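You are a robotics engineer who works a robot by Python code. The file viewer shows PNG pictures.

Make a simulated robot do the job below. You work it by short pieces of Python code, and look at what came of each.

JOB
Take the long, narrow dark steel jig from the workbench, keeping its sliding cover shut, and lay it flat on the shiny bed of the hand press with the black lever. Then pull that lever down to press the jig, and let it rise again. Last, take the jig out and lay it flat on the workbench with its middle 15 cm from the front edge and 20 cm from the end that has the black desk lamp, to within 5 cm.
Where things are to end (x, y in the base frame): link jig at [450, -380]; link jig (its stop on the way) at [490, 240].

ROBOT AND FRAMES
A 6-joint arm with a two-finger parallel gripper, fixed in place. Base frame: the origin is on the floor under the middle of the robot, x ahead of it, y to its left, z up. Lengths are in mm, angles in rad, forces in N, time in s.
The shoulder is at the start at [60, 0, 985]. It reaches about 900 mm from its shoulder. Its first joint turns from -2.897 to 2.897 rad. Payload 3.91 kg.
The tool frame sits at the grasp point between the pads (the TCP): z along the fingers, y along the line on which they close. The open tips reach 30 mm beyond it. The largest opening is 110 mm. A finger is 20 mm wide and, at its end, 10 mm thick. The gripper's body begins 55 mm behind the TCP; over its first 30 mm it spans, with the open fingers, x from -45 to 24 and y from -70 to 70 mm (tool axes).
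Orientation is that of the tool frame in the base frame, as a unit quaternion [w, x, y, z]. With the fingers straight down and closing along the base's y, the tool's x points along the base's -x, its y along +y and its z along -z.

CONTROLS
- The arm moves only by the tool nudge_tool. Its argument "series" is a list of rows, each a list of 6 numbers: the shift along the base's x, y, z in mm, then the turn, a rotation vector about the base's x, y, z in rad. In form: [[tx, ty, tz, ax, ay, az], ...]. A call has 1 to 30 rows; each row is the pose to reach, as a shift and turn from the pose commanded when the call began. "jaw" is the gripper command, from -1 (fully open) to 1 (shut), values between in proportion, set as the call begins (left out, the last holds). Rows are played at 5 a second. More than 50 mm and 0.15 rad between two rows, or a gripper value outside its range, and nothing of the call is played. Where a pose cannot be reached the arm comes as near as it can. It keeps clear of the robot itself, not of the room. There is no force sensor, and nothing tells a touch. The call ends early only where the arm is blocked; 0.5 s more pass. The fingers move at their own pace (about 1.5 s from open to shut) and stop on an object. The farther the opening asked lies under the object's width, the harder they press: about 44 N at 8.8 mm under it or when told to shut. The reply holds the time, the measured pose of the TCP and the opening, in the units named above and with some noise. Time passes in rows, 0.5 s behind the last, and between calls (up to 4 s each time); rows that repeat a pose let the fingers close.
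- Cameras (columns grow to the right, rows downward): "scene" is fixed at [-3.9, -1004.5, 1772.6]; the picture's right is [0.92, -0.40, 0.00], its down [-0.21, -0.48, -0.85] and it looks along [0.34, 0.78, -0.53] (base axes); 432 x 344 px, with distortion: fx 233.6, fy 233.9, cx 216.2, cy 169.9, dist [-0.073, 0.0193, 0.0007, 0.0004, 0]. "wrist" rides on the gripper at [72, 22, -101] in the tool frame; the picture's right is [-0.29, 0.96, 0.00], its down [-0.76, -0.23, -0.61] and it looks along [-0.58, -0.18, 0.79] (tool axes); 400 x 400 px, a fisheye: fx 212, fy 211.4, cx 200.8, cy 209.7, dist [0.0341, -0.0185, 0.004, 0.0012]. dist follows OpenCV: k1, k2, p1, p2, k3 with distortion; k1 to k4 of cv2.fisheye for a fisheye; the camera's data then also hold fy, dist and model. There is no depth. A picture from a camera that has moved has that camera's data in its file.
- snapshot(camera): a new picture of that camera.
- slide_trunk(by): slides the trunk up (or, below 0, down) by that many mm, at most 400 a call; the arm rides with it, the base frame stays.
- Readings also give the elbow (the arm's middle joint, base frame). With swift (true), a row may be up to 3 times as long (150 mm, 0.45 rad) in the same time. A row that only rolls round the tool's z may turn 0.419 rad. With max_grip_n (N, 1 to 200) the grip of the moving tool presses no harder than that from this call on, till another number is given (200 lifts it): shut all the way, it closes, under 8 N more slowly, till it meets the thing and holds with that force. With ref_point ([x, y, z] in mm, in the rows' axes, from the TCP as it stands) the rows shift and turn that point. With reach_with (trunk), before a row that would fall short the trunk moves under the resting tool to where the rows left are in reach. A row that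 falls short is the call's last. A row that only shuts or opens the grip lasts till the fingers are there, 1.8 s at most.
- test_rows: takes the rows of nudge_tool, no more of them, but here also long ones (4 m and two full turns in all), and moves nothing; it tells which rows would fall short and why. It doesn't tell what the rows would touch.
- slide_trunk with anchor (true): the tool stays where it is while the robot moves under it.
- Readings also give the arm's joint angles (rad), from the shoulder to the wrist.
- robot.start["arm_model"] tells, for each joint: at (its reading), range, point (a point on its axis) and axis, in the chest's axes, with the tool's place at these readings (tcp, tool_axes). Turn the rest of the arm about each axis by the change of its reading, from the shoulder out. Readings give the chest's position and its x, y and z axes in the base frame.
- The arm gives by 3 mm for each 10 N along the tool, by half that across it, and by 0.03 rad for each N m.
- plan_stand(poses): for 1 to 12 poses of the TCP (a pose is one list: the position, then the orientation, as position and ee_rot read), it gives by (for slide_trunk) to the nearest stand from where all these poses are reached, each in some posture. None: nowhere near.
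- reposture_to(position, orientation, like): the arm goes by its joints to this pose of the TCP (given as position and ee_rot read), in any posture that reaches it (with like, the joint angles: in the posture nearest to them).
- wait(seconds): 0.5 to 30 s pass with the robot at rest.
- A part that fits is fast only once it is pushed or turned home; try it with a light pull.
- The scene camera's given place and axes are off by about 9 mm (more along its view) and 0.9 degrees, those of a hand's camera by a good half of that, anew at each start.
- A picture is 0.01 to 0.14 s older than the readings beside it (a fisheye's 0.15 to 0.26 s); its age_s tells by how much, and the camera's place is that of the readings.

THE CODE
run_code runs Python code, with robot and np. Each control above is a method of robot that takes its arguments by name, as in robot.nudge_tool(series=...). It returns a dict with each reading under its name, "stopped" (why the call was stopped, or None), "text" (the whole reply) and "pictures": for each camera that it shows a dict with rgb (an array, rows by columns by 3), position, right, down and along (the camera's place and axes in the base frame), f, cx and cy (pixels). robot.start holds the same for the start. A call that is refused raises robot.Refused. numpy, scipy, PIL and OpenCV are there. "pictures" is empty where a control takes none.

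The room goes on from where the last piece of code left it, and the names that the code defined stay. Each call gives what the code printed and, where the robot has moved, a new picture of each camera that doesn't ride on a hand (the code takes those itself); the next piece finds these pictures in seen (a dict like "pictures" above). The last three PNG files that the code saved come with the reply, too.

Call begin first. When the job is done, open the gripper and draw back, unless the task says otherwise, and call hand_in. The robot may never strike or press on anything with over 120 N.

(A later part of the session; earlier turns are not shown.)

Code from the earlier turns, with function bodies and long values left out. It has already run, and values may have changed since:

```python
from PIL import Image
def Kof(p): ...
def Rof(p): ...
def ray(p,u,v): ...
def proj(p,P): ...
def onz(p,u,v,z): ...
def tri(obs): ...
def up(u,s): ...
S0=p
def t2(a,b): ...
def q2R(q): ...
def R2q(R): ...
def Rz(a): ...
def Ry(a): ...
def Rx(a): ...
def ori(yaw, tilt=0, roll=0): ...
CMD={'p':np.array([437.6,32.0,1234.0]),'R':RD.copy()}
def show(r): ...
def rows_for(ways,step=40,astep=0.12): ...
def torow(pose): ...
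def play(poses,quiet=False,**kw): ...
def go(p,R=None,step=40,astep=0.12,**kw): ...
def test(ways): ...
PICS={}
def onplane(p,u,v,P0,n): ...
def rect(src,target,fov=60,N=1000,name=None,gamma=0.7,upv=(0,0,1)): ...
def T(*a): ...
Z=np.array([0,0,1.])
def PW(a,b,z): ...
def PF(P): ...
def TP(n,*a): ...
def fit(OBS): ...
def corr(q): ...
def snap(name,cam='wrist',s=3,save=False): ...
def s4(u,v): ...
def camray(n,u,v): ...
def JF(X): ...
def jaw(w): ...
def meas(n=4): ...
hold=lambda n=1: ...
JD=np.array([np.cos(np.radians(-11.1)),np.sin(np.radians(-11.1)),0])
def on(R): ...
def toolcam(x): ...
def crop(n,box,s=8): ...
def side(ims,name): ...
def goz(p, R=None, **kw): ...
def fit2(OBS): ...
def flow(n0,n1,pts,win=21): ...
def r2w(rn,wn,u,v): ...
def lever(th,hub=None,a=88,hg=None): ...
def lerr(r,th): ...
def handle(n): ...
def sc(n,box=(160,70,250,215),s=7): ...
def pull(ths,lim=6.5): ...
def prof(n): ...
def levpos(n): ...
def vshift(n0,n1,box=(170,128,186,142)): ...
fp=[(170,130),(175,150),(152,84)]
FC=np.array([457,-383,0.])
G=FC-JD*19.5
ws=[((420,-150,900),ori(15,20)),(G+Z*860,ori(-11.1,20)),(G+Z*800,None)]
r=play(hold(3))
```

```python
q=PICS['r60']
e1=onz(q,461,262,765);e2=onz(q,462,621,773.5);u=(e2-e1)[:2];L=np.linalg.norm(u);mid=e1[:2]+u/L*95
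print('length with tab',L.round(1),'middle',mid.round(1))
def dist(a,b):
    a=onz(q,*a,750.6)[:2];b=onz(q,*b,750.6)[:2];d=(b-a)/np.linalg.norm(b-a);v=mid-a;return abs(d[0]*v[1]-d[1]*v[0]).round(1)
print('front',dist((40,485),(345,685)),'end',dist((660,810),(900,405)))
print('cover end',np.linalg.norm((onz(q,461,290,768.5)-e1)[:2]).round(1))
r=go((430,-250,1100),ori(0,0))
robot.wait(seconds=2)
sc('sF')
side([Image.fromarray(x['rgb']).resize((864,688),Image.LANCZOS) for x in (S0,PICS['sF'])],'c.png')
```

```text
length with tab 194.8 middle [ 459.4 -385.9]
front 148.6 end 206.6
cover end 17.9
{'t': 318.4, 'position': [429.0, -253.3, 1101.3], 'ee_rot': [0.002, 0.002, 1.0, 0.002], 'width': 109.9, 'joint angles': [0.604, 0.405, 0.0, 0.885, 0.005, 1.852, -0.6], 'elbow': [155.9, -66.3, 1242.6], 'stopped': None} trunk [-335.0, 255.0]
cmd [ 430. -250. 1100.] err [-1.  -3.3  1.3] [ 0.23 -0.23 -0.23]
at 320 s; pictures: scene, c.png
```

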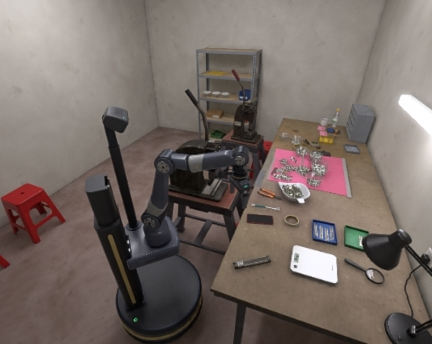

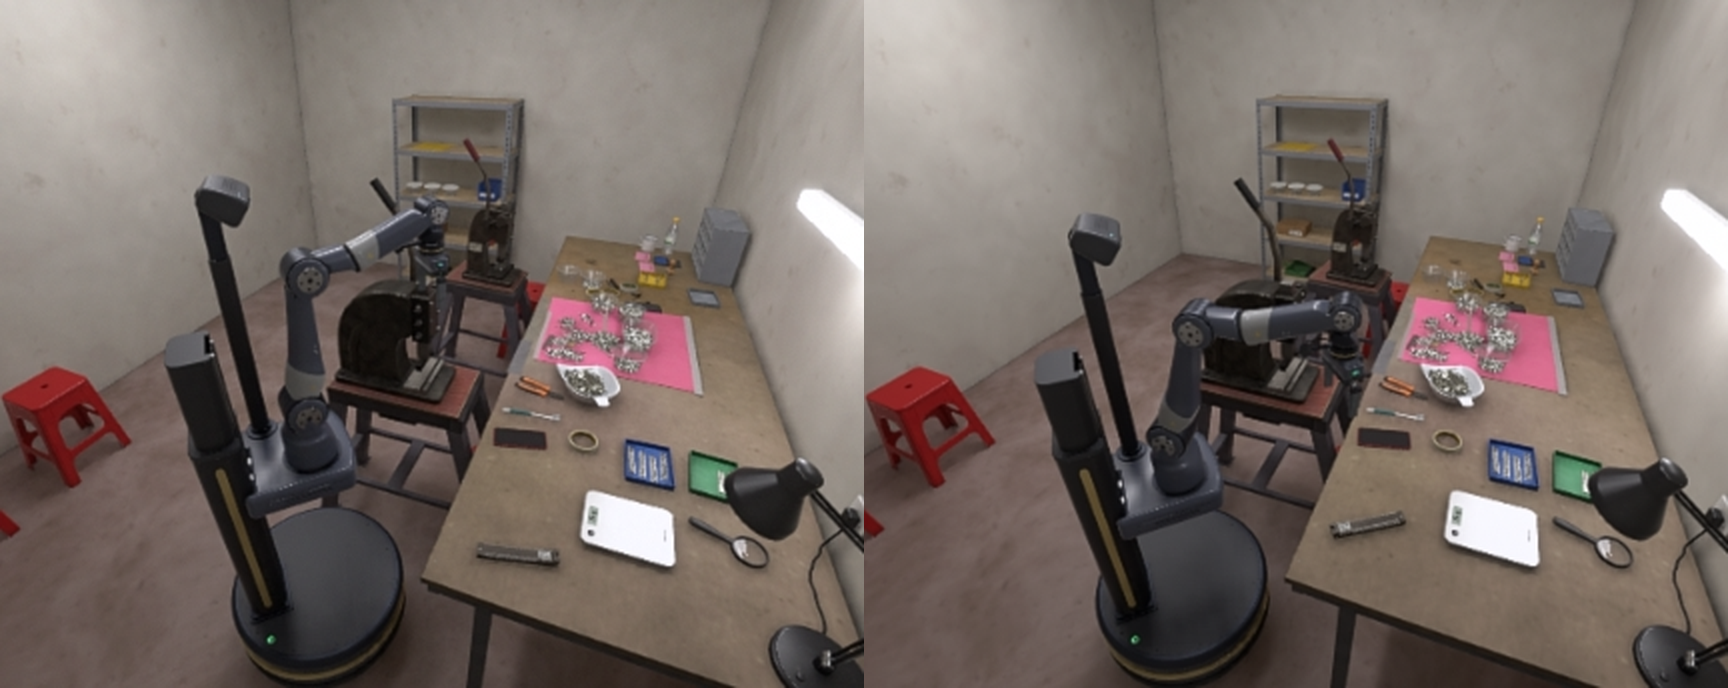

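Request:
hand_in()

```text
Handed in.
```

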